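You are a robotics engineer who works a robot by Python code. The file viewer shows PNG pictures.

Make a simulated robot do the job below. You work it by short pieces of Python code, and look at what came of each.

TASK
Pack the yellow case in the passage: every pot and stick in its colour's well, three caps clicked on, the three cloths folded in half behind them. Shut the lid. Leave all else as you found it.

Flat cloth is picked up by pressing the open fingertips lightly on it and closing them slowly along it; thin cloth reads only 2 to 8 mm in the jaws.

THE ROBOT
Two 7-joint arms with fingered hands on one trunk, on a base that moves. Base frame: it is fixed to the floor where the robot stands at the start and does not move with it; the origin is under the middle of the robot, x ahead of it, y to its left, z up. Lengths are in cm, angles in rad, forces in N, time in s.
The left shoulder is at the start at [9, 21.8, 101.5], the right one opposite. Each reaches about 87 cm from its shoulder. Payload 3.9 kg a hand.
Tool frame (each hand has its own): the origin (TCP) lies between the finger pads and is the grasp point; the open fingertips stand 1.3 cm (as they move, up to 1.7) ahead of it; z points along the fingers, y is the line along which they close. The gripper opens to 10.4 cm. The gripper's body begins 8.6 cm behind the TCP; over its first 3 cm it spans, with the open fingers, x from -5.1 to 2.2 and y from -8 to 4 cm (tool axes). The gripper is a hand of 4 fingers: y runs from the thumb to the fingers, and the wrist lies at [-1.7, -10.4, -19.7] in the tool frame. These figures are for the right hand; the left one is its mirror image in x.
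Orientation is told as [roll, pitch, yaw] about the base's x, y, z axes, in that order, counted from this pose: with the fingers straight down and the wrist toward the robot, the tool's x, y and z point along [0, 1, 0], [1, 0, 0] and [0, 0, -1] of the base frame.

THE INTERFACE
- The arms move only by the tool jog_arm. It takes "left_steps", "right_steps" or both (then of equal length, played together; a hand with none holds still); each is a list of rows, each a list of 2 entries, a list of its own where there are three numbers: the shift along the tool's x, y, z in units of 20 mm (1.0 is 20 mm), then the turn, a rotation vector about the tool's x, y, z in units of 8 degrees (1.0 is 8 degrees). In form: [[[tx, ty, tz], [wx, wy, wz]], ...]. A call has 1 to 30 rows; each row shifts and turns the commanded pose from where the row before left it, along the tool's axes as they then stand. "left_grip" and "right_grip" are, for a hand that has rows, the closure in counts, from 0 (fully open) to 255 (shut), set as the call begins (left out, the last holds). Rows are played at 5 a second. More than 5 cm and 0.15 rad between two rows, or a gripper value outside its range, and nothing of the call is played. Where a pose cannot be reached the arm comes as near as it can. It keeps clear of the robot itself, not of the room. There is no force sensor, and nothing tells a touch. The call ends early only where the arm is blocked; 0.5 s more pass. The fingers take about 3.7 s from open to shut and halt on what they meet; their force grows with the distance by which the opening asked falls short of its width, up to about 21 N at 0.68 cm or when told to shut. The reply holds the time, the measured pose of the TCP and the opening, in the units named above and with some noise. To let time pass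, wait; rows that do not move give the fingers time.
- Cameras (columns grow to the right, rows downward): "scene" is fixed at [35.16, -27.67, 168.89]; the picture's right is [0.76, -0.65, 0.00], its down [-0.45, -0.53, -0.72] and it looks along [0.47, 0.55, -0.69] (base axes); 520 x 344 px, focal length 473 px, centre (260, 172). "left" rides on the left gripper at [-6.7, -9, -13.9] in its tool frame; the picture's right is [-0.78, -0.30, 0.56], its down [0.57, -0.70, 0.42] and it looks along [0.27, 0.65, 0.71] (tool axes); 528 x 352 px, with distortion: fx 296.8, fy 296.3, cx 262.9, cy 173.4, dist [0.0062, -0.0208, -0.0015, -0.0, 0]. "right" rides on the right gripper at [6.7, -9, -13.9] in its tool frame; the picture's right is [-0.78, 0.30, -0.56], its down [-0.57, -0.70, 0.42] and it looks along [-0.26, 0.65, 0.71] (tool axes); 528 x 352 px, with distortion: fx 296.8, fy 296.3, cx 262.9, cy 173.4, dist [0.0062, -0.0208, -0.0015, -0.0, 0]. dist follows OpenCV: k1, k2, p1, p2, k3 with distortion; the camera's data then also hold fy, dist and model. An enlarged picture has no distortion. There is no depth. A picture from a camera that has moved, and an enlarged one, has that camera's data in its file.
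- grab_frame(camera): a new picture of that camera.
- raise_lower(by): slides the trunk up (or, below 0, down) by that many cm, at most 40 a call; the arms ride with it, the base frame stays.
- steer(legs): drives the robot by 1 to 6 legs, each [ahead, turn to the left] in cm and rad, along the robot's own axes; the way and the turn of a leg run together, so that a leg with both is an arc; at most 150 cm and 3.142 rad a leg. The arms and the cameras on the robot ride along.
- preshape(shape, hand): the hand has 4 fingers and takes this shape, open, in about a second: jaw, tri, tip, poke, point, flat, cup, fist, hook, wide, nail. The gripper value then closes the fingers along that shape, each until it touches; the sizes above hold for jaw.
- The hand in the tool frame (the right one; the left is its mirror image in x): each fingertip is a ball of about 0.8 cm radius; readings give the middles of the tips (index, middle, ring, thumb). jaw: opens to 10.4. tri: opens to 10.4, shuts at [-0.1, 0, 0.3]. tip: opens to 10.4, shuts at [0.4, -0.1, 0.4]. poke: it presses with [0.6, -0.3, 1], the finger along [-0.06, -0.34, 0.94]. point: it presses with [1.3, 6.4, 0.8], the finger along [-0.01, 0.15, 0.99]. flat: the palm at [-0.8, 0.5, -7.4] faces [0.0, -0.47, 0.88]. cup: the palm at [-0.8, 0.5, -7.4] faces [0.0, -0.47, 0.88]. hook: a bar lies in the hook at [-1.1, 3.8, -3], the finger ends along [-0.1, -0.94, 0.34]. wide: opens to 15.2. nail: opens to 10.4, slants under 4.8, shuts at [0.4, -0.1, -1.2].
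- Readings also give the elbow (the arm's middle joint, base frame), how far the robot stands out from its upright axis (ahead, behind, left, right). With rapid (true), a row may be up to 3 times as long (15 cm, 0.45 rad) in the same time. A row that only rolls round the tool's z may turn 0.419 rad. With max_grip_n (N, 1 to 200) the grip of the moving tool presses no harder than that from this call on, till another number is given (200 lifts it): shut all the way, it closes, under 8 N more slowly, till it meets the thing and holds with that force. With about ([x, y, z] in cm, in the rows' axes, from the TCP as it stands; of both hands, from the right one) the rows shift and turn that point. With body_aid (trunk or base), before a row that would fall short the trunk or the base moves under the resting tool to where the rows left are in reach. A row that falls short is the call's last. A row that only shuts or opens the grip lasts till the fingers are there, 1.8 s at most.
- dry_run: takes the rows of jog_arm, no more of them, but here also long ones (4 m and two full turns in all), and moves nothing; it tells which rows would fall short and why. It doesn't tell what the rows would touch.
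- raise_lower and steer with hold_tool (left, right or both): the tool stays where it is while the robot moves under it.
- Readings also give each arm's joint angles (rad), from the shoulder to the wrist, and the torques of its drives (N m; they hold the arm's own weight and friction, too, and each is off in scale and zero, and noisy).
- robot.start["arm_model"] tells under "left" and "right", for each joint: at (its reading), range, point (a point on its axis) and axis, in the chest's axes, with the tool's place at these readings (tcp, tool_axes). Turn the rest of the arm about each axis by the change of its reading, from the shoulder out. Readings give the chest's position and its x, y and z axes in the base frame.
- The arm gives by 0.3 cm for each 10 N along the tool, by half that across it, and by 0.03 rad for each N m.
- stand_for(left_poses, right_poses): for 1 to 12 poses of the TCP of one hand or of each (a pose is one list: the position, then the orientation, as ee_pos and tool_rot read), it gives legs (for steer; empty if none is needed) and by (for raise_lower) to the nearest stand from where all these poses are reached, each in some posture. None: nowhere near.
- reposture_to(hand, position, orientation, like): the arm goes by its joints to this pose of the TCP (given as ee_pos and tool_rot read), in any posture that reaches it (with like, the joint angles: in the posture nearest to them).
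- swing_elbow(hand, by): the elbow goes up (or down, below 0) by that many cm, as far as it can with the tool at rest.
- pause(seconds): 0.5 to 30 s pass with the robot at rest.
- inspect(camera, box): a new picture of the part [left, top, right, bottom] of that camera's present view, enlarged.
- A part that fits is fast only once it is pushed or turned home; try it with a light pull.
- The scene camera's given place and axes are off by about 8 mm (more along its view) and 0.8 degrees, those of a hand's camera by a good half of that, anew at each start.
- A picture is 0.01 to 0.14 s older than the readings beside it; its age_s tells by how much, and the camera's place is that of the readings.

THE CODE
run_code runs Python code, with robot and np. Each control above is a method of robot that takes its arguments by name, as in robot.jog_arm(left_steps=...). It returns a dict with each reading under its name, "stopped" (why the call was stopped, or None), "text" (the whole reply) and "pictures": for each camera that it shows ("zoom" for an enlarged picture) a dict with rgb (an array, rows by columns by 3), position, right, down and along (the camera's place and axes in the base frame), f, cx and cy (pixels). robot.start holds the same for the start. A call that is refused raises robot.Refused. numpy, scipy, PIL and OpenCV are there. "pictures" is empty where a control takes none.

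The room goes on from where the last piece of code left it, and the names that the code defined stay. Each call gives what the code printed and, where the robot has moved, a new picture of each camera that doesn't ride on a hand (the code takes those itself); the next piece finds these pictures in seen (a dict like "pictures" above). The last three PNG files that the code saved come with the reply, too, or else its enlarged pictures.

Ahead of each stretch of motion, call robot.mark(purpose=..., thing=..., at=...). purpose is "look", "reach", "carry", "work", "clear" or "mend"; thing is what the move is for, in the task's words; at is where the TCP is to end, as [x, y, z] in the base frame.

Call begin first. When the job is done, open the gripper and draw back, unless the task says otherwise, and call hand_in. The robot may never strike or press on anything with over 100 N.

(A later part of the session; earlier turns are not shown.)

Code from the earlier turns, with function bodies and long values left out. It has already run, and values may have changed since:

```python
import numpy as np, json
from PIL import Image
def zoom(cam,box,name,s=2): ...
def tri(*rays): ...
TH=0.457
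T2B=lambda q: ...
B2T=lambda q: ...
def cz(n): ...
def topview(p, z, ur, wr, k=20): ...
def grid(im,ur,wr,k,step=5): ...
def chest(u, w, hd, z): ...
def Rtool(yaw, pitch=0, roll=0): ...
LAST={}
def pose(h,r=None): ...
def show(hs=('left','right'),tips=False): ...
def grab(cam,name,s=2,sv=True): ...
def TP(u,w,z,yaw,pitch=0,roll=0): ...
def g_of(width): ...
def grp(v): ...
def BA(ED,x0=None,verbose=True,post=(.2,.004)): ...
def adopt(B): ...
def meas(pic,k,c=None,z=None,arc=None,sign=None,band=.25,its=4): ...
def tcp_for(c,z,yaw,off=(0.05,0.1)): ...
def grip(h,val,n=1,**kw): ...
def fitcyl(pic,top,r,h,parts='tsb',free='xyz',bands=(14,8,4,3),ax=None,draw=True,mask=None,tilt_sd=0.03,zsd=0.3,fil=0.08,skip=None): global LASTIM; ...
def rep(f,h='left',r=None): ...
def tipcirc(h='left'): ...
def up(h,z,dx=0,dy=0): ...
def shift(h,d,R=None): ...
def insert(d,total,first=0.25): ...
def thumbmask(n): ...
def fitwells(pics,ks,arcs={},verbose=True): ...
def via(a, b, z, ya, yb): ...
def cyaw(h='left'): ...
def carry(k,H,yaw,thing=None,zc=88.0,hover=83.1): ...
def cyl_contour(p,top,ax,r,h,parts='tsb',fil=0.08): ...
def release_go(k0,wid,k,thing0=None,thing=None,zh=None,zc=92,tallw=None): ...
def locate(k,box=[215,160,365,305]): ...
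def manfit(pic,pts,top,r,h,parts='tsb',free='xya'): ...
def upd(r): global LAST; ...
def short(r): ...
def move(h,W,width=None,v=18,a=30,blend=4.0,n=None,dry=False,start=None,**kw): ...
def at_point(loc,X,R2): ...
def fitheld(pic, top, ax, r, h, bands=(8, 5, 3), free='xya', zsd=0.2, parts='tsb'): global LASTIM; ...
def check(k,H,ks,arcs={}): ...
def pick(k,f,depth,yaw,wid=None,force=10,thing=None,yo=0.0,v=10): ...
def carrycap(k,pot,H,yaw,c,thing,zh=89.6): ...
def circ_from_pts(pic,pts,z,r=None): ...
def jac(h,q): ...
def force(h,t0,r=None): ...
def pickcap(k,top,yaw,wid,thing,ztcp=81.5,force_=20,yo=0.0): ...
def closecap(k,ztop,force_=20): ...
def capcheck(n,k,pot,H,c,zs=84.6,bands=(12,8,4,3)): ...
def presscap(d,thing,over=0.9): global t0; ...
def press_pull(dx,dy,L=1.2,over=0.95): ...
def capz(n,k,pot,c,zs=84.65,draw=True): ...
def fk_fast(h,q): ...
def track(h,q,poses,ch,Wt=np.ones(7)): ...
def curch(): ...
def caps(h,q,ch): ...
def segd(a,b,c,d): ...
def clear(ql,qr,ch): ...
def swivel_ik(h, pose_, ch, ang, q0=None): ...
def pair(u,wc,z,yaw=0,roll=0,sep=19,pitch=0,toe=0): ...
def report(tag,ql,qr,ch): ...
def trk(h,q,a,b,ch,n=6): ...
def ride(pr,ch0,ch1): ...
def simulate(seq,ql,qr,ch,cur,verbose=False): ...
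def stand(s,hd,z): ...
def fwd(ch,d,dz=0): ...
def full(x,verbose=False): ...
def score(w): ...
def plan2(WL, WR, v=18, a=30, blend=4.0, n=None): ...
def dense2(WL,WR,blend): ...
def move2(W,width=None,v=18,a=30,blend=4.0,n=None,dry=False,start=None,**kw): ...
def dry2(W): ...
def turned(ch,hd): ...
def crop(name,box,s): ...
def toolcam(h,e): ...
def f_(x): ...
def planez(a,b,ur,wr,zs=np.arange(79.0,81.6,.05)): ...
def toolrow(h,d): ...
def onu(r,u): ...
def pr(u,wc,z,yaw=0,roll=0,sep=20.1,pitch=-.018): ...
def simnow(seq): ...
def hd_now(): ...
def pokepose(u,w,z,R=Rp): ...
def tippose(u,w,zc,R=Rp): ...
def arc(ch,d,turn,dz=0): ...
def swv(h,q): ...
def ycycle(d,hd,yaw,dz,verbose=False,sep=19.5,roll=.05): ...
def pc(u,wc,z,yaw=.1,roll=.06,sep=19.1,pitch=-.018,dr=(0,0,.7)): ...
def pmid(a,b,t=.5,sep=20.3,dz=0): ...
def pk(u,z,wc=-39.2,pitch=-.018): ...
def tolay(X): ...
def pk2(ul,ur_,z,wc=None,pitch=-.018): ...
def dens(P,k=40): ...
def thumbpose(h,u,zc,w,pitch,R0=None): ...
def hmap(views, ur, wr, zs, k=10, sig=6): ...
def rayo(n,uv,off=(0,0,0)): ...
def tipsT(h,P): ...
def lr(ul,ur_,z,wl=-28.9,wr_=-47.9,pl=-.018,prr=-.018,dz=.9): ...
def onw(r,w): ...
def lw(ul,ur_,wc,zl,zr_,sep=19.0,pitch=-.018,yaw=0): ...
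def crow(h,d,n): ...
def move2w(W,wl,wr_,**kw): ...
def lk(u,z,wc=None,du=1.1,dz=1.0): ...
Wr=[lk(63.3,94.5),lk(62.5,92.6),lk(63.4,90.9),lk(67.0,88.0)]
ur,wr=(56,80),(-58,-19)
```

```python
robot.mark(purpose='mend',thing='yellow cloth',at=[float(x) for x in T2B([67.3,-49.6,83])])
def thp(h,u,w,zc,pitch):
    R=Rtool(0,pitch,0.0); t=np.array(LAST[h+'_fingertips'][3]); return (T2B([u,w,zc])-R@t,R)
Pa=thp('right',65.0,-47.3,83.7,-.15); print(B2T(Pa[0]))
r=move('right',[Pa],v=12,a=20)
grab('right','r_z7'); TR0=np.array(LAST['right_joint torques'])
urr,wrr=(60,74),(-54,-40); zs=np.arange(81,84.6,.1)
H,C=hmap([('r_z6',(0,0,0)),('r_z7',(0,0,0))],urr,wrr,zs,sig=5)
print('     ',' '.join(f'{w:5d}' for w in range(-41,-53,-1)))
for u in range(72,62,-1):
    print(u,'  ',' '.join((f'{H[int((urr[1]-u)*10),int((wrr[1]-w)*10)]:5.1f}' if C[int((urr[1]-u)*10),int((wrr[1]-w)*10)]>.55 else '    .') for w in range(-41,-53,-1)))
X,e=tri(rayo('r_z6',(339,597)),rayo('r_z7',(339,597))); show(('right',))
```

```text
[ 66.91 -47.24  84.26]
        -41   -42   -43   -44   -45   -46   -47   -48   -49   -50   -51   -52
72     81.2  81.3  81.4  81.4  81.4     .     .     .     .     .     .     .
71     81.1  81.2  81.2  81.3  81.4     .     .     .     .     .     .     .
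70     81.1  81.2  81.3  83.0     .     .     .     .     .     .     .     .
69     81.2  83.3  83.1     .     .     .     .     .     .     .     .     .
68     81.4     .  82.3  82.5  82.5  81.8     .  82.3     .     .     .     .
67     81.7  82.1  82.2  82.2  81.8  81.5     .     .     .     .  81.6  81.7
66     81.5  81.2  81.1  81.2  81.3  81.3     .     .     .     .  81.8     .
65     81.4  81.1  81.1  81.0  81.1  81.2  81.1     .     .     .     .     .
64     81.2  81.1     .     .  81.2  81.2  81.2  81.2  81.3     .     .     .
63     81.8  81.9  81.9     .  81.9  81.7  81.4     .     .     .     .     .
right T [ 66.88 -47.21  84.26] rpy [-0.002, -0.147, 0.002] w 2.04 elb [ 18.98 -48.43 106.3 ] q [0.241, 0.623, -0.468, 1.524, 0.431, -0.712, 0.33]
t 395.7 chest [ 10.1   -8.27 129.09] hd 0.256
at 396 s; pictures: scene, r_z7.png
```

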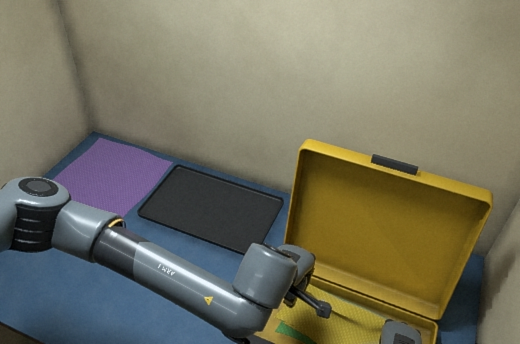

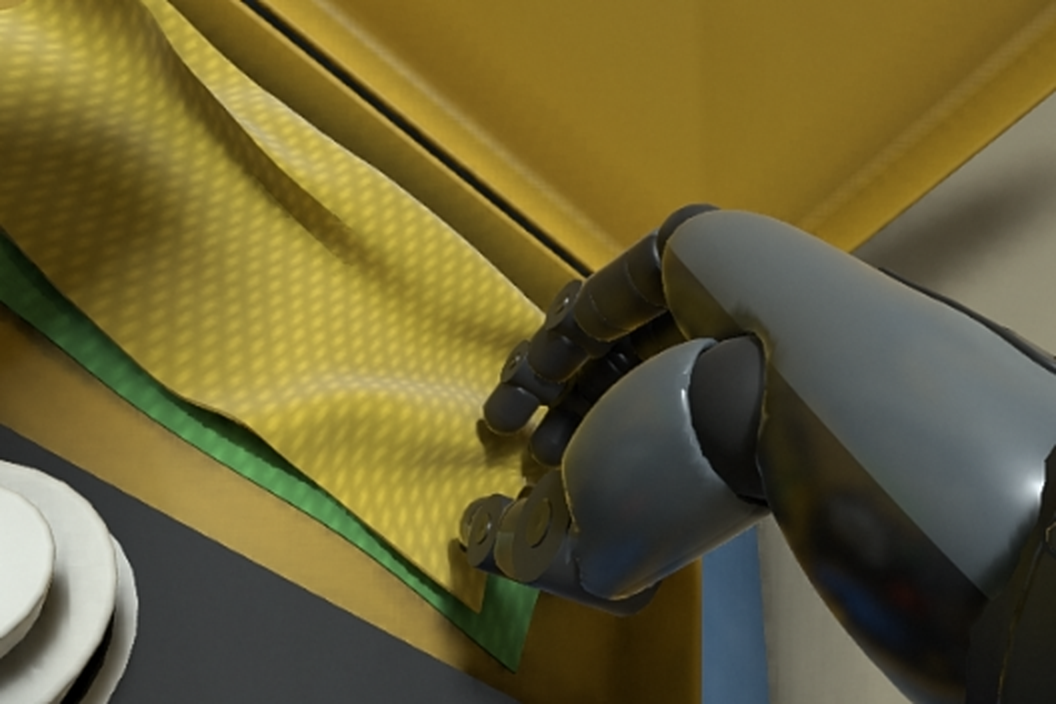

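```python
r=move('right',[thp('right',65.2,-47.4,82.1,-.15)],v=2.5,a=8); F=force('right',TR0); print(F); show(('right',),tips=True)
if F[2]<2.0:
    r=move('right',[shift('right',[0,0,-.25])],v=1.5,a=8); F=force('right',TR0); print(F)
if 1.5<F[2]<10:
    r=move('right',[shift('right',[0.5,-2.7,0.0])],v=2.5,a=8); print(force('right',TR0)); show(('right',))
grab('right','r_z8'); grab('left','l_z8')
```

```text
[ 0.42 -0.44  2.1 ]
right T [ 67.08 -47.3   82.8 ] rpy [0.002, -0.153, 0.002] w 2.04 elb [ 19.23 -47.91 106.01] q [0.246, 0.602, -0.476, 1.468, 0.428, -0.663, 0.318]
   tips [[0.8, 1.81, 0.35], [-1.1, 1.83, 0.38], [-2.92, -0.62, -5.41], [-0.06, -1.97, 0.27]] tq [12.75, 7.73, 3.2, 9.38, -1.03, 0.56, 0.03]
t 397.0 chest [ 10.02  -8.22 129.1 ] hd 0.256
[-2.13  4.14  4.92]
right T [ 67.62 -49.89  82.81] rpy [0.003, -0.152, -0.001] w 1.94 elb [ 19.97 -48.93 106.91] q [0.283, 0.639, -0.475, 1.412, 0.522, -0.634, 0.26]
t 399.0 chest [ 10.02  -8.18 129.1 ] hd 0.257
at 399 s; pictures: scene, r_z8.png, l_z8.png
```

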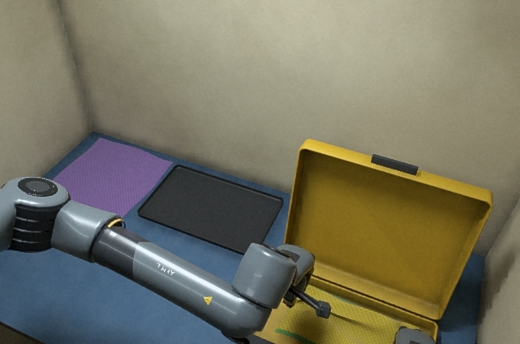

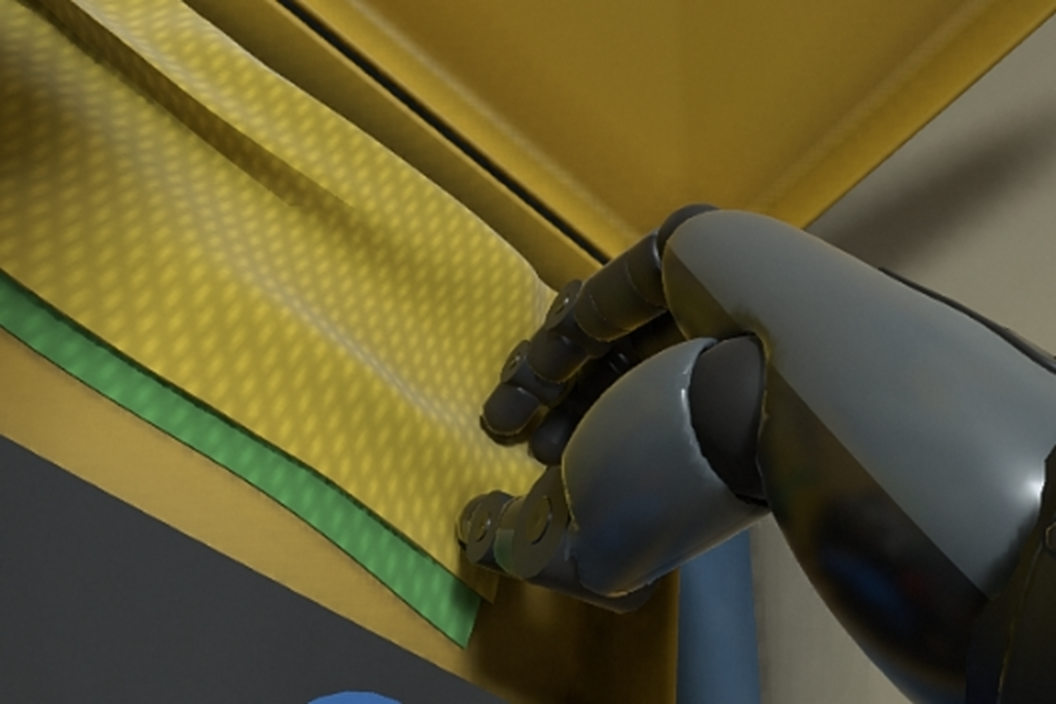

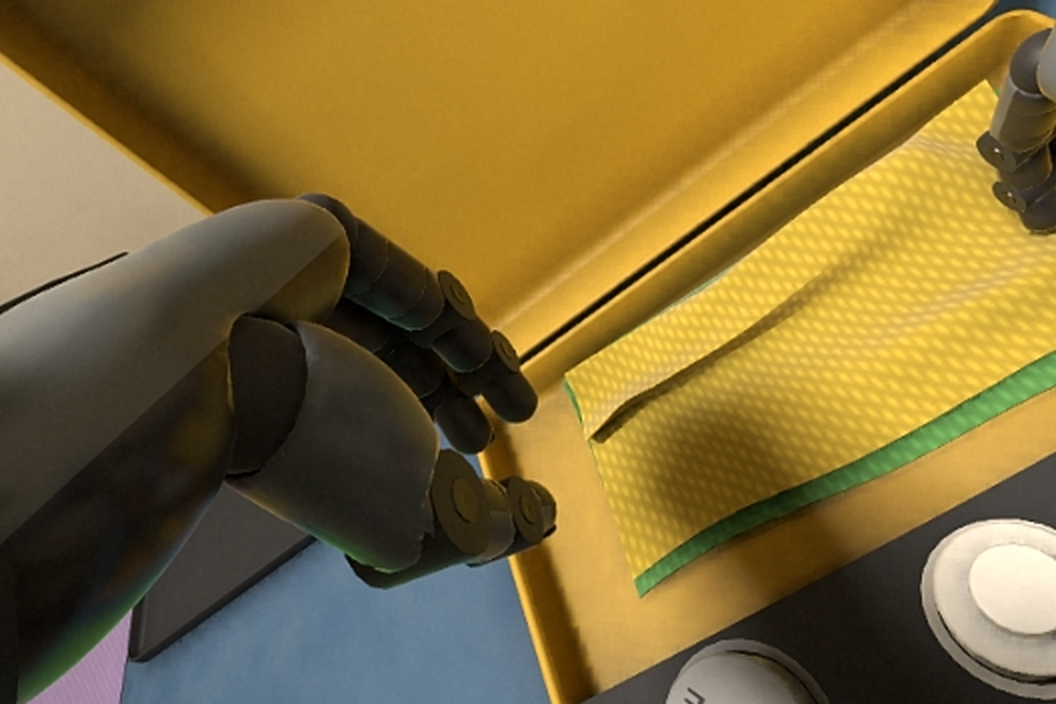

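```python
robot.mark(purpose='clear',thing='yellow cloth',at=[float(x) for x in T2B([63,-46,95])])
r=move('right',[shift('right',[0,0.3,3.5]),TP(65.5,-48.3,94.8,0,-.018,0)],v=12,a=25,blend=3); show()
grab('right','r_z9'); grab('left','l_z9',sv=False)
Image.fromarray(np.vstack([grid(topview(cz(n),z,ur,wr,20),ur,wr,20) for n,z in [('l_z9',80.8),('r_z9',81.6)]])).save('tv.png')
A=curch(); h0=hd_now(); ql0,qr0=np.array(LAST['left_joint angles']),np.array(LAST['right_joint angles']); cur0=(pose('left'),pose('right'))
print('swivel',swv('left',ql0),swv('right',qr0))
for dz in (-8,-14):
  for uc,wc_ in ((22,-6),(26,-12),(26,-6),(26,-1)):
    for hd in (.3,.45,.6):
        Bp=chest(uc,wc_,hd+TH,A[0][2]+dz); A2=fwd(A,0,dz)
        P=lambda z,u=86.9,wc=31.4: pc(u,wc,z,sep=19.3)
        w=simulate([('trunk',A2),('go',Bp),('pre',P(88)),('down',P(81)),('up',P(96,82,29))],ql0,qr0,A,cur0)[0]
        print(dz,uc,wc_,hd,{k:round(float(v),2) for k,v in w.items()})
```

```text
left T [ 65.53 -28.46  94.08] rpy [0.003, -0.012, -0.001] w 1.92 elb [ 48.25   7.49 116.3 ] q [1.063, 0.291, -1.356, 1.485, 0.429, -1.473, 1.679]
right T [ 65.55 -48.36  94.71] rpy [0.0, -0.019, 0.004] w 1.92 elb [ 19.98 -52.51 110.18] q [0.323, 0.792, -0.396, 1.756, 0.649, -1.073, 0.346]
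t 400.8 chest [ 10.06  -8.27 129.09] hd 0.257
swivel 1.1711992911384963 0.8819162502024023
-8 22 -6 0.3 {'wallL': -3.39, 'wallR': 3.69, 'arms': 1.92, 'low': 92.84, 'bodyL': 5.64, 'bodyR': 2.66, 'jl': 0.49, 'jr': 0.21, 'err': -0.0}
-8 22 -6 0.45 {'wallL': -1.48, 'wallR': 3.69, 'arms': 1.77, 'low': 92.84, 'bodyL': 5.64, 'bodyR': 4.4, 'jl': 0.06, 'jr': 0.35, 'err': -0.0}
-8 22 -6 0.6 {'wallL': 1.9, 'wallR': 3.69, 'arms': 0.8, 'low': 92.42, 'bodyL': 2.35, 'bodyR': 5.82, 'jl': -0.49, 'jr': 0.28, 'err': -6.31}
-8 26 -12 0.3 {'wallL': 0.83, 'wallR': 3.69, 'arms': 1.92, 'low': 92.7, 'bodyL': 5.64, 'bodyR': 0.72, 'jl': 0.53, 'jr': -0.14, 'err': -0.01}
-8 26 -12 0.45 {'wallL': 2.03, 'wallR': 3.69, 'arms': 1.78, 'low': 92.7, 'bodyL': 5.64, 'bodyR': 3.12, 'jl': 0.26, 'jr': 0.33, 'err': -0.01}
-8 26 -12 0.6 {'wallL': 2.03, 'wallR': 3.69, 'arms': 0.23, 'low': 92.71, 'bodyL': 5.58, 'bodyR': 4.68, 'jl': -0.52, 'jr': 0.25, 'err': -5.04}
-8 26 -6 0.3 {'wallL': -4.93, 'wallR': 3.69, 'arms': 1.92, 'low': 92.79, 'bodyL': 5.64, 'bodyR': 2.91, 'jl': 0.53, 'jr': 0.34, 'err': -0.0}
-8 26 -6 0.45 {'wallL': -3.57, 'wallR': 3.69, 'arms': 1.92, 'low': 92.69, 'bodyL': 5.64, 'bodyR': 4.41, 'jl': 0.52, 'jr': 0.27, 'err': -0.0}
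-8 26 -6 0.6 {'wallL': -1.27, 'wallR': 3.69, 'arms': 1.77, 'low': 90.96, 'bodyL': 5.29, 'bodyR': 5.75, 'jl': 0.12, 'jr': 0.21, 'err': -0.0}
-8 26 -1 0.3 {'wallL': -9.44, 'wallR': 3.69, 'arms': 1.92, 'low': 92.57, 'bodyL': 5.64, 'bodyR': 4.01, 'jl': 0.53, 'jr': 0.3, 'err': -0.0}
-8 26 -1 0.45 {'wallL': -7.97, 'wallR': 3.69, 'arms': 1.92, 'low': 90.84, 'bodyL': 5.64, 'bodyR': 5.35, 'jl': 0.53, 'jr': 0.24, 'err': -0.0}
-8 26 -1 0.6 {'wallL': -5.68, 'wallR': 3.69, 'arms': 1.92, 'low': 89.72, 'bodyL': 5.64, 'bodyR': 6.61, 'jl': 0.35, 'jr': 0.19, 'err': -0.0}
-14 22 -6 0.3 {'wallL': -3.61, 'wallR': 3.69, 'arms': 1.92, 'low': 88.67, 'bodyL': 5.64, 'bodyR': 3.3, 'jl': 0.53, 'jr': 0.32, 'err': -0.0}
-14 22 -6 0.45 {'wallL': -1.75, 'wallR': 3.69, 'arms': 1.88, 'low': 88.67, 'bodyL': 5.64, 'bodyR': 4.89, 'jl': 0.36, 'jr': 0.23, 'err': -0.0}
-14 22 -6 0.6 {'wallL': 1.75, 'wallR': 3.69, 'arms': 1.44, 'low': 87.75, 'bodyL': 4.17, 'bodyR': 6.27, 'jl': -0.19, 'jr': 0.16, 'err': -4.18}
-14 26 -12 0.3 {'wallL': 0.68, 'wallR': 3.69, 'arms': 1.92, 'low': 88.67, 'bodyL': 5.64, 'bodyR': 1.84, 'jl': 0.53, 'jr': 0.21, 'err': -0.0}
-14 26 -12 0.45 {'wallL': 1.92, 'wallR': 3.69, 'arms': 1.78, 'low': 88.67, 'bodyL': 5.64, 'bodyR': 3.66, 'jl': 0.47, 'jr': 0.22, 'err': -0.0}
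-14 26 -12 0.6 {'wallL': 2.03, 'wallR': 3.69, 'arms': -0.89, 'low': 88.67, 'bodyL': 0.68, 'bodyR': 5.14, 'jl': -1.12, 'jr': 0.14, 'err': -0.75}
-14 26 -6 0.3 {'wallL': -5.1, 'wallR': 3.69, 'arms': 1.92, 'low': 88.67, 'bodyL': 5.64, 'bodyR': 3.41, 'jl': 0.53, 'jr': 0.23, 'err': -0.0}
-14 26 -6 0.45 {'wallL': -3.8, 'wallR': 3.69, 'arms': 1.92, 'low': 87.98, 'bodyL': 5.64, 'bodyR': 4.85, 'jl': 0.53, 'jr': 0.15, 'err': -0.0}
-14 26 -6 0.6 {'wallL': -1.56, 'wallR': 3.69, 'arms': 1.88, 'low': 86.34, 'bodyL': 5.64, 'bodyR': 6.16, 'jl': 0.39, 'jr': 0.08, 'err': -0.0}
-14 26 -1 0.3 {'wallL': -9.63, 'wallR': 3.69, 'arms': 1.92, 'low': 87.9, 'bodyL': 5.64, 'bodyR': 4.43, 'jl': 0.53, 'jr': 0.18, 'err': -0.0}
-14 26 -1 0.45 {'wallL': -8.22, 'wallR': 3.69, 'arms': 1.92, 'low': 86.24, 'bodyL': 5.64, 'bodyR': 5.76, 'jl': 0.53, 'jr': 0.11, 'err': -0.0}
-14 26 -1 0.6 {'wallL': -5.98, 'wallR': 3.69, 'arms': 1.92, 'low': 85.14, 'bodyL': 5.64, 'bodyR': 7.0, 'jl': 0.53, 'jr': 0.05, 'err': -0.0}
at 401 s; pictures: scene, r_z9.png, tv.png
```

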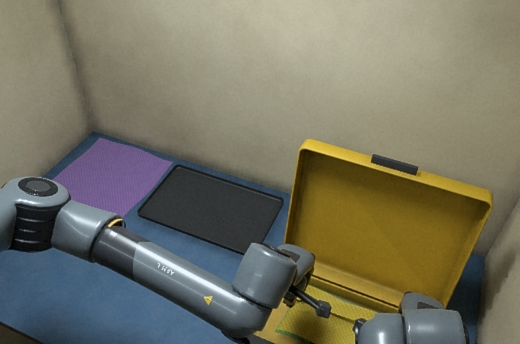

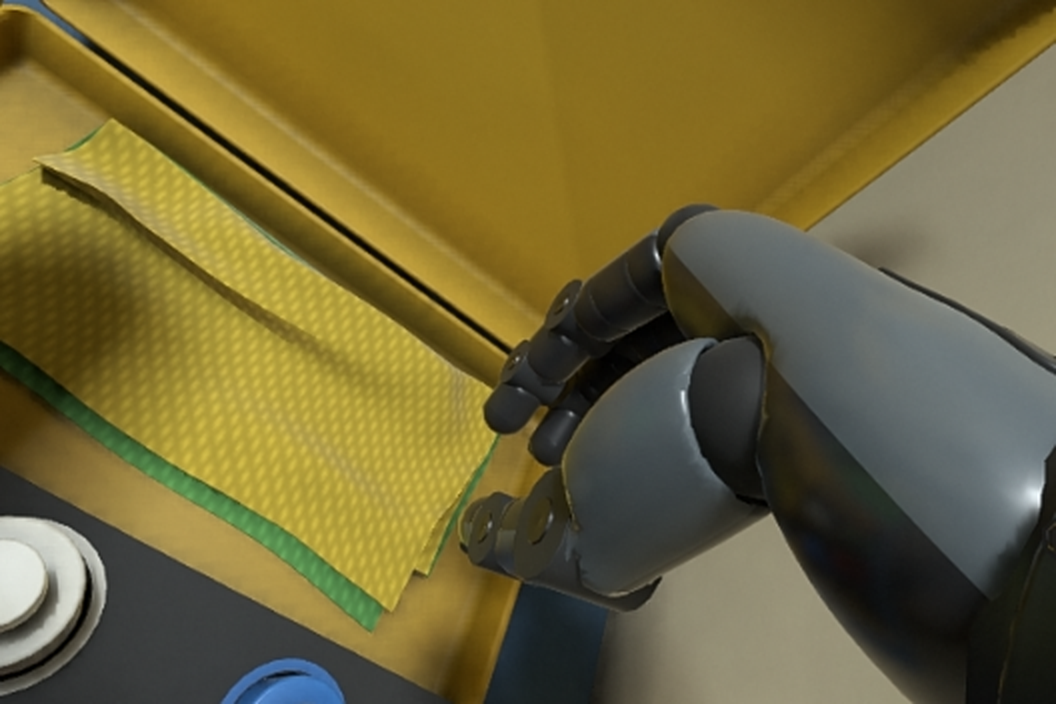

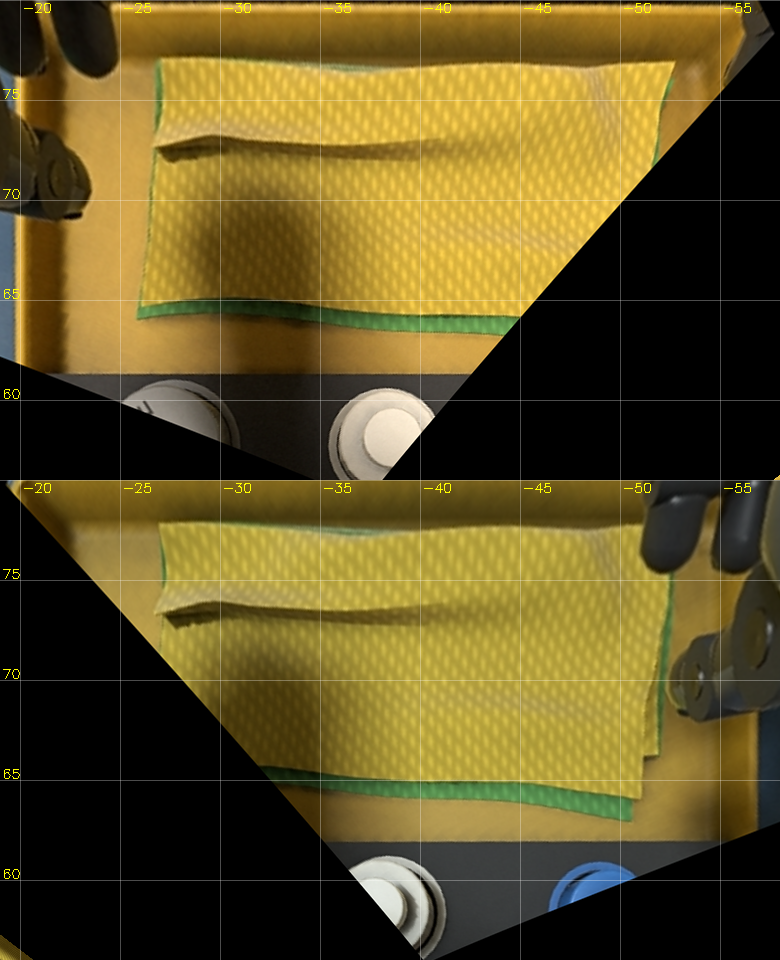

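```python
def lidclear(h,q,ch):
    m=9e9
    for k,(a,b,r) in caps(h,q,ch).items():
        if k in('ua','elb'): continue
        for t in np.linspace(0,1,4):
            x=a+(b-a)*t; du=max(0,78+0.165*(min(x[2],113)-83.4)-x[0]); dw=max(0,x[1]+21.2); dz=max(0,x[2]-115)
            m=min(m,np.sqrt(du*du+dw*dw+dz*dz)-r-(1.5 if k=='fin' else 0))
    return m
def elbw(q,ch): return 47.7-caps('left',q,ch)['elb'][0][1]-7.5
def pcycle(dz,sw,legs,trav,verbose=False):
    A2=fwd(A,0,dz); cur=ride(cur0,A,A2)
    ql=ql0
    if sw is not None:
        o=swivel_ik('left',cur[0],A2,sw,ql0); ql=o[0] if isinstance(o,tuple) else o
    T_=lw(trav[0],trav[0]+.3,trav[1],trav[2],trav[2]+.8,sep=20,yaw=trav[3])
    w,ql,qr,ch,cur=simulate([('trav',T_)],ql,qr0,A2,cur,verbose); w['lid']=9e9; w['elb']=elbw(ql,ch)
    for d,t in legs:
        c0=ch
        for f in np.linspace(.125,1,8):
            ch=arc(c0,d*f,t*f); w['lid']=min(w['lid'],lidclear('right',qr,ch),lidclear('left',ql,ch)); w['elb']=min(w['elb'],elbw(ql,ch))
    cur=ride(cur,A2,ch); T2=cur
    P=lambda z,u=86.9,wc=31.4: pc(u,wc,z,sep=19.3)
    seq=[('mid',pmid(cur,P(88),.5,20)),('pre',P(88)),('down',P(81)),('up',P(94,83,29)),('mid',pmid(P(94,83,29),T2,.5,19.3)),('back',T2)]
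    for s in seq:
        w2,ql,qr,_,cur=simulate([s],ql,qr,ch,cur,verbose); w['elb']=min(w['elb'],elbw(ql,ch))
        for k in w2: w[k]=min(w[k],w2[k])
    return {k:round(float(v),2) for k,v in w.items()},B2T(ch[0]).round(1),[B2T(x[0]).round(0) for x in T2]
o=swivel_ik('left',cur0[0],A,0.7,ql0); print(o)
for sw in (None,.85,.65):
    for legs in ([[16.4,0],[0,.62]],[[8,0],[8.5,.62]],[[16.5,.62]]):
        for trav in ((55,-8,96,0),(52,-14,96,-.1)):
            print(sw,legs,trav,*pcycle(-8,sw,legs,trav))
```

```text
(array([ 0.79,  0.12, -1.05,  1.41,  0.09, -1.54,  1.4 ]), np.float64(5.184512102074676e-06), array([[ 19.96,   5.38, 129.1 ],
       [ 22.75,  11.73, 129.68],
       [ 28.76,  10.78, 123.5 ],
       [ 42.89,   5.61, 109.64],
       [ 46.55,  -5.  , 108.24],
       [ 54.86, -26.84, 113.62],
       [ 58.22, -26.82, 109.26]]))
None [[16.4, 0], [0, 0.62]] (55, -8, 96, 0) {'wallL': -0.76, 'wallR': 13.07, 'arms': 1.66, 'low': 90.23, 'bodyL': 8.13, 'bodyR': 3.13, 'jl': -0.17, 'jr': 0.25, 'err': -0.0, 'lid': 2.76, 'elb': -0.89} [ 26.1 -11.5 121.1] [array([57., 23., 96.]), array([69.,  7., 97.])]
None [[16.4, 0], [0, 0.62]] (52, -14, 96, -0.1) {'wallL': -0.57, 'wallR': 9.59, 'arms': 1.62, 'low': 89.99, 'bodyL': 8.15, 'bodyR': 3.16, 'jl': -0.17, 'jr': 0.09, 'err': -0.0, 'lid': 3.89, 'elb': -0.57} [ 26.1 -11.5 121.1] [array([58., 16., 96.]), array([70.,  0., 97.])]
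None [[8, 0], [8.5, 0.62]] (55, -8, 96, 0) {'wallL': -3.28, 'wallR': 13.07, 'arms': 1.66, 'low': 90.25, 'bodyL': 8.33, 'bodyR': 3.79, 'jl': -0.17, 'jr': 0.25, 'err': -0.0, 'lid': 10.36, 'elb': -3.28} [ 26.2  -8.9 121.1] [array([57., 26., 96.]), array([69.,  9., 97.])]
None [[8, 0], [8.5, 0.62]] (52, -14, 96, -0.1) {'wallL': -3.02, 'wallR': 9.59, 'arms': 1.62, 'low': 90.01, 'bodyL': 8.34, 'bodyR': 3.82, 'jl': -0.17, 'jr': 0.09, 'err': -0.0, 'lid': 9.77, 'elb': -3.02} [ 26.2  -8.9 121.1] [array([58., 19., 96.]), array([70.,  3., 97.])]
None [[16.5, 0.62]] (55, -8, 96, 0) {'wallL': -5.73, 'wallR': 13.07, 'arms': 1.66, 'low': 90.27, 'bodyL': 8.39, 'bodyR': 4.33, 'jl': -0.17, 'jr': 0.25, 'err': -0.0, 'lid': 15.96, 'elb': -5.73} [ 26.2  -6.5 121.1] [array([57., 28., 96.]), array([69., 12., 97.])]
None [[16.5, 0.62]] (52, -14, 96, -0.1) {'wallL': -5.32, 'wallR': 9.59, 'arms': 1.62, 'low': 90.03, 'bodyL': 8.4, 'bodyR': 4.37, 'jl': -0.16, 'jr': 0.09, 'err': -0.0, 'lid': 14.74, 'elb': -5.32} [ 26.2  -6.5 121.1] [array([58., 21., 96.]), array([70.,  5., 97.])]
0.85 [[16.4, 0], [0, 0.62]] (55, -8, 96, 0) {'wallL': 1.68, 'wallR': 13.07, 'arms': 1.66, 'low': 90.23, 'bodyL': 7.66, 'bodyR': 3.13, 'jl': -0.12, 'jr': 0.25, 'err': -0.0, 'lid': 2.76, 'elb': 1.68} [ 26.1 -11.5 121.1] [array([57., 23., 96.]), array([69.,  7., 97.])]
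0.85 [[16.4, 0], [0, 0.62]] (52, -14, 96, -0.1) {'wallL': 2.02, 'wallR': 9.59, 'arms': 1.62, 'low': 89.99, 'bodyL': 7.68, 'bodyR': 3.16, 'jl': -0.12, 'jr': 0.09, 'err': -0.0, 'lid': 3.89, 'elb': 2.02} [ 26.1 -11.5 121.1] [array([58., 16., 96.]), array([70.,  0., 97.])]
0.85 [[8, 0], [8.5, 0.62]] (55, -8, 96, 0) {'wallL': -0.7, 'wallR': 13.07, 'arms': 1.66, 'low': 90.25, 'bodyL': 7.81, 'bodyR': 3.79, 'jl': -0.12, 'jr': 0.25, 'err': -0.0, 'lid': 10.36, 'elb': -0.7} [ 26.2  -8.9 121.1] [array([57., 26., 96.]), array([69.,  9., 97.])]
0.85 [[8, 0], [8.5, 0.62]] (52, -14, 96, -0.1) {'wallL': -0.3, 'wallR': 9.59, 'arms': 1.62, 'low': 90.01, 'bodyL': 7.83, 'bodyR': 3.82, 'jl': -0.12, 'jr': 0.09, 'err': -0.0, 'lid': 9.77, 'elb': -0.3} [ 26.2  -8.9 121.1] [array([58., 19., 96.]), array([70.,  3., 97.])]
0.85 [[16.5, 0.62]] (55, -8, 96, 0) {'wallL': -2.93, 'wallR': 13.07, 'arms': 1.66, 'low': 90.27, 'bodyL': 7.83, 'bodyR': 4.33, 'jl': -0.12, 'jr': 0.25, 'err': -0.0, 'lid': 15.96, 'elb': -2.93} [ 26.2  -6.5 121.1] [array([57., 28., 96.]), array([69., 12., 97.])]
0.85 [[16.5, 0.62]] (52, -14, 96, -0.1) {'wallL': -2.47, 'wallR': 9.59, 'arms': 1.62, 'low': 90.03, 'bodyL': 7.85, 'bodyR': 4.37, 'jl': -0.12, 'jr': 0.09, 'err': -0.0, 'lid': 14.74, 'elb': -2.47} [ 26.2  -6.5 121.1] [array([58., 21., 96.]), array([70.,  5., 97.])]
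0.65 [[16.4, 0], [0, 0.62]] (55, -8, 96, 0) {'wallL': 2.03, 'wallR': 13.07, 'arms': 1.66, 'low': 90.23, 'bodyL': 7.28, 'bodyR': 3.13, 'jl': -0.08, 'jr': 0.25, 'err': -0.0, 'lid': 2.76, 'elb': 5.02} [ 26.1 -11.5 121.1] [array([57., 23., 96.]), array([69.,  7., 97.])]
0.65 [[16.4, 0], [0, 0.62]] (52, -14, 96, -0.1) {'wallL': 2.03, 'wallR': 9.59, 'arms': 1.62, 'low': 89.99, 'bodyL': 7.29, 'bodyR': 3.16, 'jl': -0.08, 'jr': 0.09, 'err': -0.0, 'lid': 3.89, 'elb': 5.45} [ 26.1 -11.5 121.1] [array([58., 16., 96.]), array([70.,  0., 97.])]
0.65 [[8, 0], [8.5, 0.62]] (55, -8, 96, 0) {'wallL': 2.03, 'wallR': 13.07, 'arms': 1.66, 'low': 90.25, 'bodyL': 7.37, 'bodyR': 3.79, 'jl': -0.08, 'jr': 0.25, 'err': -0.0, 'lid': 10.36, 'elb': 2.71} [ 26.2  -8.9 121.1] [array([57., 26., 96.]), array([69.,  9., 97.])]
0.65 [[8, 0], [8.5, 0.62]] (52, -14, 96, -0.1) {'wallL': 2.03, 'wallR': 9.59, 'arms': 1.62, 'low': 90.01, 'bodyL': 7.38, 'bodyR': 3.82, 'jl': -0.08, 'jr': 0.09, 'err': -0.0, 'lid': 9.77, 'elb': 3.19} [ 26.2  -8.9 121.1] [array([58., 19., 96.]), array([70.,  3., 97.])]
0.65 [[16.5, 0.62]] (55, -8, 96, 0) {'wallL': 0.54, 'wallR': 13.07, 'arms': 1.66, 'low': 90.27, 'bodyL': 7.35, 'bodyR': 4.33, 'jl': -0.08, 'jr': 0.25, 'err': -0.0, 'lid': 15.96, 'elb': 0.54} [ 26.2  -6.5 121.1] [array([57., 28., 96.]), array([69., 12., 97.])]
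0.65 [[16.5, 0.62]] (52, -14, 96, -0.1) {'wallL': 1.07, 'wallR': 9.59, 'arms': 1.62, 'low': 90.03, 'bodyL': 7.37, 'bodyR': 4.37, 'jl': -0.08, 'jr': 0.09, 'err': -0.0, 'lid': 14.74, 'elb': 1.07} [ 26.2  -6.5 121.1] [array([58., 21., 96.]), array([70.,  5., 97.])]
at 401 s; pictures: none, as the robot has not moved
```

```python
def pcycle(dz,sw,legs,trav,verbose=False):
    A2=fwd(A,0,dz); cur=ride(cur0,A,A2)
    T_=lw(trav[0],trav[0]+.3,trav[1],trav[2],trav[2]+.8,sep=20,yaw=trav[3])
    w,ql,qr,ch,cur=simulate([('trav',T_)],ql0,qr0,A2,cur,verbose); w['lid']=9e9; w['elb']=elbw(ql,ch)
    z0=caps('left',ql,ch)['elb'][0][2]; ql=swivel_ik('left',cur[0],A2,sw,ql)[0]; sz=caps('left',ql,ch)['elb'][0][2]-z0
    for d,t in legs:
        c0=ch
        for f in np.linspace(.125,1,8):
            ch=arc(c0,d*f,t*f); w['lid']=min(w['lid'],lidclear('right',qr,ch),lidclear('left',ql,ch)); w['elb']=min(w['elb'],elbw(ql,ch))
    cur=ride(cur,A2,ch); T2=cur
    P=lambda z,u=86.9,wc=31.4: pc(u,wc,z,sep=19.3)
    seq=[('mid',pmid(cur,P(88),.5,20)),('pre',P(88)),('down',P(81)),('up',P(94,83,29)),('mid',pmid(P(94,83,29),T2,.5,19.3)),('back',T2)]
    for s in seq:
        w2,ql,qr,_,cur=simulate([s],ql,qr,ch,cur,verbose); w['elb']=min(w['elb'],elbw(ql,ch))
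        for k in w2: w[k]=min(w[k],w2[k])
    cur=ride(cur,ch,A2)
    w2=simulate([('over',lk(65,98.5,-20)),('case',lk(63,93,-38.6)),('lay',lk(74,84.5,-38.6))],ql,qr,A2,cur,verbose)[0]
    return {k:round(float(v),2) for k,v in w.items()},{k:round(float(w2[k]),2) for k in('wallR','bodyL','jl','jr')},B2T(ch[0]).round(1),round(sz,1)
for dz in (-5,-8):
  for sw in (.7,.55):
    for legs in ([[11,0],[5.5,.62]],[[8,0],[8.5,.62]]):
        for trav in ((58,-8,94.5,0),(60,-4,94.5,0.05)):
            print(dz,sw,legs,trav,*pcycle(dz,sw,legs,trav))
```

```text
-5 0.7 [[11, 0], [5.5, 0.62]] (58, -8, 94.5, 0) {'wallL': 2.03, 'wallR': 13.98, 'arms': 1.66, 'low': 92.36, 'bodyL': 6.8, 'bodyR': 3.12, 'jl': 0.0, 'jr': 0.33, 'err': -0.0, 'lid': 4.87, 'elb': 3.66} {'wallR': 4.34, 'bodyL': 3.28, 'jl': 0.13, 'jr': 0.41} [ 26.2  -9.9 124.1] -19.3
-5 0.7 [[11, 0], [5.5, 0.62]] (60, -4, 94.5, 0.05) {'wallL': 2.03, 'wallR': 16.46, 'arms': 1.72, 'low': 92.67, 'bodyL': 6.71, 'bodyR': 3.12, 'jl': 0.03, 'jr': 0.33, 'err': -0.0, 'lid': 4.66, 'elb': 2.31} {'wallR': 4.4, 'bodyL': 3.18, 'jl': 0.15, 'jr': 0.44} [ 26.2  -9.9 124.1] -22.1
-5 0.7 [[8, 0], [8.5, 0.62]] (58, -8, 94.5, 0) {'wallL': 2.03, 'wallR': 13.98, 'arms': 1.66, 'low': 92.36, 'bodyL': 6.83, 'bodyR': 3.35, 'jl': 0.0, 'jr': 0.39, 'err': -0.0, 'lid': 7.54, 'elb': 3.66} {'wallR': 4.33, 'bodyL': 3.27, 'jl': 0.13, 'jr': 0.41} [ 26.2  -8.9 124.1] -19.3
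-5 0.7 [[8, 0], [8.5, 0.62]] (60, -4, 94.5, 0.05) {'wallL': 2.03, 'wallR': 16.46, 'arms': 1.72, 'low': 92.69, 'bodyL': 6.73, 'bodyR': 3.35, 'jl': 0.03, 'jr': 0.39, 'err': -0.0, 'lid': 7.4, 'elb': 2.31} {'wallR': 4.39, 'bodyL': 3.18, 'jl': 0.15, 'jr': 0.44} [ 26.2  -8.9 124.1] -22.1
-5 0.55 [[11, 0], [5.5, 0.62]] (58, -8, 94.5, 0) {'wallL': 2.03, 'wallR': 13.98, 'arms': 1.66, 'low': 91.96, 'bodyL': 6.56, 'bodyR': 3.12, 'jl': 0.0, 'jr': 0.33, 'err': -0.0, 'lid': 4.87, 'elb': 3.66} {'wallR': 4.34, 'bodyL': 2.91, 'jl': 0.15, 'jr': 0.41} [ 26.2  -9.9 124.1] -21.6
-5 0.55 [[11, 0], [5.5, 0.62]] (60, -4, 94.5, 0.05) {'wallL': 2.03, 'wallR': 16.46, 'arms': 1.72, 'low': 91.82, 'bodyL': 6.47, 'bodyR': 3.12, 'jl': 0.03, 'jr': 0.33, 'err': -0.0, 'lid': 4.66, 'elb': 2.31} {'wallR': 4.4, 'bodyL': 2.82, 'jl': 0.17, 'jr': 0.44} [ 26.2  -9.9 124.1] -24.4
-5 0.55 [[8, 0], [8.5, 0.62]] (58, -8, 94.5, 0) {'wallL': 2.03, 'wallR': 13.98, 'arms': 1.66, 'low': 91.94, 'bodyL': 6.56, 'bodyR': 3.35, 'jl': 0.0, 'jr': 0.39, 'err': -0.0, 'lid': 7.54, 'elb': 3.66} {'wallR': 4.33, 'bodyL': 2.91, 'jl': 0.15, 'jr': 0.41} [ 26.2  -8.9 124.1] -21.6
-5 0.55 [[8, 0], [8.5, 0.62]] (60, -4, 94.5, 0.05) {'wallL': 2.03, 'wallR': 16.46, 'arms': 1.72, 'low': 91.8, 'bodyL': 6.47, 'bodyR': 3.35, 'jl': 0.03, 'jr': 0.39, 'err': -0.0, 'lid': 7.4, 'elb': 2.31} {'wallR': 4.39, 'bodyL': 2.82, 'jl': 0.17, 'jr': 0.44} [ 26.2  -8.9 124.1] -24.4
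-8 0.7 [[11, 0], [5.5, 0.62]] (58, -8, 94.5, 0) {'wallL': 2.03, 'wallR': 13.69, 'arms': 1.66, 'low': 90.39, 'bodyL': 7.15, 'bodyR': 3.51, 'jl': -0.05, 'jr': 0.33, 'err': -0.0, 'lid': 4.87, 'elb': 3.37} {'wallR': 4.21, 'bodyL': 3.63, 'jl': 0.09, 'jr': 0.35} [ 26.2  -9.9 121.1] -20.4
-8 0.7 [[11, 0], [5.5, 0.62]] (60, -4, 94.5, 0.05) {'wallL': 2.03, 'wallR': 16.25, 'arms': 1.72, 'low': 91.07, 'bodyL': 7.06, 'bodyR': 3.5, 'jl': -0.02, 'jr': 0.35, 'err': -0.0, 'lid': 4.66, 'elb': 2.06} {'wallR': 4.33, 'bodyL': 3.56, 'jl': 0.11, 'jr': 0.37} [ 26.2  -9.9 121.1] -23.4
-8 0.7 [[8, 0], [8.5, 0.62]] (58, -8, 94.5, 0) {'wallL': 2.03, 'wallR': 13.69, 'arms': 1.66, 'low': 90.4, 'bodyL': 7.15, 'bodyR': 3.73, 'jl': -0.05, 'jr': 0.33, 'err': -0.0, 'lid': 7.54, 'elb': 3.37} {'wallR': 4.2, 'bodyL': 3.63, 'jl': 0.09, 'jr': 0.35} [ 26.2  -8.9 121.1] -20.4
-8 0.7 [[8, 0], [8.5, 0.62]] (60, -4, 94.5, 0.05) {'wallL': 2.03, 'wallR': 16.25, 'arms': 1.72, 'low': 91.08, 'bodyL': 7.05, 'bodyR': 3.72, 'jl': -0.02, 'jr': 0.35, 'err': -0.0, 'lid': 7.41, 'elb': 2.06} {'wallR': 4.32, 'bodyL': 3.56, 'jl': 0.11, 'jr': 0.37} [ 26.2  -8.9 121.1] -23.4
-8 0.55 [[11, 0], [5.5, 0.62]] (58, -8, 94.5, 0) {'wallL': 2.03, 'wallR': 13.69, 'arms': 1.66, 'low': 89.05, 'bodyL': 6.86, 'bodyR': 3.51, 'jl': -0.05, 'jr': 0.33, 'err': -0.0, 'lid': 4.87, 'elb': 3.37} {'wallR': 4.21, 'bodyL': 3.24, 'jl': 0.11, 'jr': 0.35} [ 26.2  -9.9 121.1] -22.8
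-8 0.55 [[11, 0], [5.5, 0.62]] (60, -4, 94.5, 0.05) {'wallL': 2.03, 'wallR': 16.25, 'arms': 1.72, 'low': 88.97, 'bodyL': 6.77, 'bodyR': 3.5, 'jl': -0.02, 'jr': 0.35, 'err': -0.0, 'lid': 4.66, 'elb': 2.06} {'wallR': 4.33, 'bodyL': 3.16, 'jl': 0.13, 'jr': 0.37} [ 26.2  -9.9 121.1] -25.8
-8 0.55 [[8, 0], [8.5, 0.62]] (58, -8, 94.5, 0) {'wallL': 2.03, 'wallR': 13.69, 'arms': 1.66, 'low': 89.03, 'bodyL': 6.84, 'bodyR': 3.73, 'jl': -0.05, 'jr': 0.33, 'err': -0.0, 'lid': 7.54, 'elb': 3.37} {'wallR': 4.2, 'bodyL': 3.24, 'jl': 0.11, 'jr': 0.35} [ 26.2  -8.9 121.1] -22.8
-8 0.55 [[8, 0], [8.5, 0.62]] (60, -4, 94.5, 0.05) {'wallL': 2.03, 'wallR': 16.25, 'arms': 1.72, 'low': 88.96, 'bodyL': 6.75, 'bodyR': 3.72, 'jl': -0.02, 'jr': 0.35, 'err': -0.0, 'lid': 7.41, 'elb': 2.06} {'wallR': 4.32, 'bodyL': 3.16, 'jl': 0.13, 'jr': 0.37} [ 26.2  -8.9 121.1] -25.8
at 401 s; pictures: none, as the robot has not moved
```

```python
def pcycle(dz,sw,legs,trav,verbose=False):
    A2=fwd(A,0,dz); cur=ride(cur0,A,A2)
    z0=caps('left',ql0,A2)['elb'][0][2]; ql=swivel_ik('left',cur[0],A2,sw,ql0)[0]; sz=caps('left',ql,A2)['elb'][0][2]-z0
    T_=lw(trav[0],trav[0]+.3,trav[1],trav[2],trav[2]+.8,sep=20,yaw=trav[3])
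    w,ql,qr,ch,cur=simulate([('trav',T_)],ql,qr0,A2,cur,verbose); w['lid']=9e9; w['elb']=elbw(ql,ch)
    for d,t in legs:
        c0=ch
        for f in np.linspace(.125,1,8):
            ch=arc(c0,d*f,t*f); w['lid']=min(w['lid'],lidclear('right',qr,ch),lidclear('left',ql,ch)); w['elb']=min(w['elb'],elbw(ql,ch))
    cur=ride(cur,A2,ch); T2=cur
    P=lambda z,u=86.9,wc=31.4: pc(u,wc,z,sep=19.3)
    seq=[('mid',pmid(cur,P(88),.5,20)),('pre',P(88)),('down',P(81)),('up',P(94,83,29)),('mid',pmid(P(94,83,29),T2,.5,19.3)),('back',T2)]
    for s in seq:
        w2,ql,qr,_,cur=simulate([s],ql,qr,ch,cur,verbose); w['elb']=min(w['elb'],elbw(ql,ch))
        for k in w2: w[k]=min(w[k],w2[k])
    cur=ride(cur,ch,A2)
    w2=simulate([('over',lk(65,98.5,-20)),('case',lk(63,93,-38.6)),('lay',lk(74,84.5,-38.6))],ql,qr,A2,cur,verbose)[0]
    return {k:round(float(v),2) for k,v in w.items()},{k:round(float(w2[k]),2) for k in('wallR','bodyL','jl','jr')},B2T(ch[0]).round(1),round(sz,1),[B2T(x[0]).round(0) for x in T2]
for dz in (-5,):
  for sw in (.75,.6):
    for legs in ([[11,0],[5.5,.62]],[[8,0],[8.5,.62]]):
        for trav in ((62,-6,94.5,0),(64,-2,94.5,0),(66,-4,94.5,-.1)):
            print(dz,sw,legs,trav,*pcycle(dz,sw,legs,trav))
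```

```text
-5 0.75 [[11, 0], [5.5, 0.62]] (62, -6, 94.5, 0) {'wallL': 1.37, 'wallR': 16.04, 'arms': 1.66, 'low': 92.67, 'bodyL': 7.24, 'bodyR': 3.13, 'jl': 0.15, 'jr': 0.33, 'err': -0.0, 'lid': 1.75, 'elb': 1.37} {'wallR': 4.32, 'bodyL': 3.89, 'jl': 0.17, 'jr': 0.45} [ 26.2  -9.9 124.1] -6.1 [array([61., 30., 95.]), array([73., 14., 95.])]
-5 0.75 [[11, 0], [5.5, 0.62]] (64, -2, 94.5, 0) {'wallL': 1.0, 'wallR': 19.09, 'arms': 1.66, 'low': 92.67, 'bodyL': 7.23, 'bodyR': 3.13, 'jl': 0.19, 'jr': 0.33, 'err': -0.0, 'lid': 3.88, 'elb': 1.0} {'wallR': 4.39, 'bodyL': 3.92, 'jl': 0.2, 'jr': 0.46} [ 26.2  -9.9 124.1] -6.1 [array([61., 35., 95.]), array([73., 19., 95.])]
-5 0.75 [[11, 0], [5.5, 0.62]] (66, -4, 94.5, -0.1) {'wallL': 1.12, 'wallR': 19.2, 'arms': 1.62, 'low': 92.67, 'bodyL': 7.23, 'bodyR': 3.14, 'jl': 0.26, 'jr': 0.33, 'err': -0.0, 'lid': 1.18, 'elb': 1.12} {'wallR': 4.37, 'bodyL': 3.9, 'jl': 0.26, 'jr': 0.45} [ 26.2  -9.9 124.1] -6.1 [array([63., 34., 95.]), array([75., 18., 95.])]
-5 0.75 [[8, 0], [8.5, 0.62]] (62, -6, 94.5, 0) {'wallL': 0.54, 'wallR': 16.04, 'arms': 1.66, 'low': 92.68, 'bodyL': 7.29, 'bodyR': 3.36, 'jl': 0.15, 'jr': 0.39, 'err': -0.0, 'lid': 4.59, 'elb': 0.54} {'wallR': 4.31, 'bodyL': 3.89, 'jl': 0.17, 'jr': 0.45} [ 26.2  -8.9 124.1] -6.1 [array([61., 31., 95.]), array([73., 15., 95.])]
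-5 0.75 [[8, 0], [8.5, 0.62]] (64, -2, 94.5, 0) {'wallL': 0.17, 'wallR': 19.09, 'arms': 1.66, 'low': 92.68, 'bodyL': 7.28, 'bodyR': 3.37, 'jl': 0.19, 'jr': 0.39, 'err': -0.0, 'lid': 5.74, 'elb': 0.17} {'wallR': 4.38, 'bodyL': 3.91, 'jl': 0.2, 'jr': 0.46} [ 26.2  -8.9 124.1] -6.1 [array([61., 36., 95.]), array([73., 20., 95.])]
-5 0.75 [[8, 0], [8.5, 0.62]] (66, -4, 94.5, -0.1) {'wallL': 0.22, 'wallR': 19.2, 'arms': 1.62, 'low': 92.68, 'bodyL': 7.28, 'bodyR': 3.38, 'jl': 0.26, 'jr': 0.39, 'err': -0.0, 'lid': 2.69, 'elb': 0.22} {'wallR': 4.36, 'bodyL': 3.9, 'jl': 0.26, 'jr': 0.45} [ 26.2  -8.9 124.1] -6.1 [array([63., 35., 95.]), array([75., 19., 95.])]
-5 0.6 [[11, 0], [5.5, 0.62]] (62, -6, 94.5, 0) {'wallL': 2.03, 'wallR': 16.04, 'arms': 1.66, 'low': 92.67, 'bodyL': 6.96, 'bodyR': 3.13, 'jl': 0.17, 'jr': 0.33, 'err': -0.0, 'lid': 1.75, 'elb': 3.84} {'wallR': 4.32, 'bodyL': 3.52, 'jl': 0.2, 'jr': 0.45} [ 26.2  -9.9 124.1] -7.7 [array([61., 30., 95.]), array([73., 14., 95.])]
-5 0.6 [[11, 0], [5.5, 0.62]] (64, -2, 94.5, 0) {'wallL': 2.03, 'wallR': 19.09, 'arms': 1.66, 'low': 92.67, 'bodyL': 6.95, 'bodyR': 3.13, 'jl': 0.21, 'jr': 0.33, 'err': -0.0, 'lid': 3.88, 'elb': 3.42} {'wallR': 4.39, 'bodyL': 3.55, 'jl': 0.22, 'jr': 0.46} [ 26.2  -9.9 124.1] -7.7 [array([61., 35., 95.]), array([73., 19., 95.])]
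-5 0.6 [[11, 0], [5.5, 0.62]] (66, -4, 94.5, -0.1) {'wallL': 2.03, 'wallR': 19.2, 'arms': 1.62, 'low': 92.67, 'bodyL': 6.94, 'bodyR': 3.14, 'jl': 0.27, 'jr': 0.33, 'err': -0.0, 'lid': 1.18, 'elb': 3.47} {'wallR': 4.37, 'bodyL': 3.54, 'jl': 0.26, 'jr': 0.45} [ 26.2  -9.9 124.1] -7.7 [array([63., 34., 95.]), array([75., 18., 95.])]
-5 0.6 [[8, 0], [8.5, 0.62]] (62, -6, 94.5, 0) {'wallL': 2.03, 'wallR': 16.04, 'arms': 1.66, 'low': 92.68, 'bodyL': 6.99, 'bodyR': 3.36, 'jl': 0.17, 'jr': 0.39, 'err': -0.0, 'lid': 4.59, 'elb': 3.04} {'wallR': 4.31, 'bodyL': 3.52, 'jl': 0.2, 'jr': 0.45} [ 26.2  -8.9 124.1] -7.7 [array([61., 31., 95.]), array([73., 15., 95.])]
-5 0.6 [[8, 0], [8.5, 0.62]] (64, -2, 94.5, 0) {'wallL': 2.03, 'wallR': 19.09, 'arms': 1.66, 'low': 92.68, 'bodyL': 6.98, 'bodyR': 3.37, 'jl': 0.21, 'jr': 0.39, 'err': -0.0, 'lid': 5.74, 'elb': 2.6} {'wallR': 4.38, 'bodyL': 3.55, 'jl': 0.22, 'jr': 0.46} [ 26.2  -8.9 124.1] -7.7 [array([61., 36., 95.]), array([73., 20., 95.])]
-5 0.6 [[8, 0], [8.5, 0.62]] (66, -4, 94.5, -0.1) {'wallL': 2.03, 'wallR': 19.2, 'arms': 1.62, 'low': 92.68, 'bodyL': 6.97, 'bodyR': 3.38, 'jl': 0.27, 'jr': 0.39, 'err': -0.0, 'lid': 2.69, 'elb': 2.65} {'wallR': 4.36, 'bodyL': 3.53, 'jl': 0.26, 'jr': 0.45} [ 26.2  -8.9 124.1] -7.7 [array([63., 35., 95.]), array([75., 19., 95.])]
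at 401 s; pictures: none, as the robot has not moved
```

```python
LEGS=[[9.5,0],[7,.6]]; TRAV=(63,-4,95,0)
for dz in (0,-5): print(dz,*pcycle(dz,.55,LEGS,TRAV))
robot.mark(purpose='reach',thing='purple cloth',at=[float(x) for x in T2B([86.9,31.4,81.2])])
r=upd(robot.swing_elbow(hand='left',by=-8.2)); show(('left',)); print(swv('left',LAST['left_joint angles']))
Wt=[lw(63,63.3,-4,95,95.8,sep=20)]
simnow([('trav',Wt[0])])
d=move2(Wt,v=22,a=30,dry=True); print(d['text'][:25])
```

```text
0 {'wallL': 2.03, 'wallR': 18.06, 'arms': 1.66, 'low': 92.62, 'bodyL': 6.09, 'bodyR': 2.1, 'jl': -0.03, 'jr': 0.02, 'err': -0.0, 'lid': 3.69, 'elb': 4.07} {'wallR': 4.51, 'bodyL': 2.66, 'jl': 0.21, 'jr': 0.56} [ 26.2  -9.5 129.1] -8.1 [array([62., 32., 95.]), array([73., 16., 96.])]
-5 {'wallL': 2.03, 'wallR': 17.51, 'arms': 1.66, 'low': 92.67, 'bodyL': 7.11, 'bodyR': 3.01, 'jl': 0.18, 'jr': 0.32, 'err': -0.0, 'lid': 3.69, 'elb': 4.21} {'wallR': 4.31, 'bodyL': 3.39, 'jl': 0.21, 'jr': 0.44} [ 26.2  -9.5 124.1] -8.1 [array([62., 32., 95.]), array([73., 16., 96.])]
left T [ 65.54 -28.52  94.12] rpy [0.003, -0.01, -0.003] w 1.92 elb [ 41.29   4.65 108.29] q [0.735, 0.056, -0.976, 1.386, 0.002, -1.538, 1.325]
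t 401.9 chest [ 10.05  -8.3  129.  ] hd 0.256
0.5769235013473454
trav     wallL=7.7 wallR=18.0 arms=2.3 low=97.5 bodyL=10.7 bodyR=5.4 jl=0.27 jr=0.55 err=-0.0 
        L [ 0.    0.87 -0.5   2.25  0.18 -1.34  1.05] [ 28.  32. 109.] R [ 0.51  0.25 -0.91  1.81  0.04 -1.45  0.91] [ 28. -38. 105.] tcp [63.  6. 95.] [ 63. -14.  96.]
every row is in reach
lef
at 402 s; pictures: scene
```

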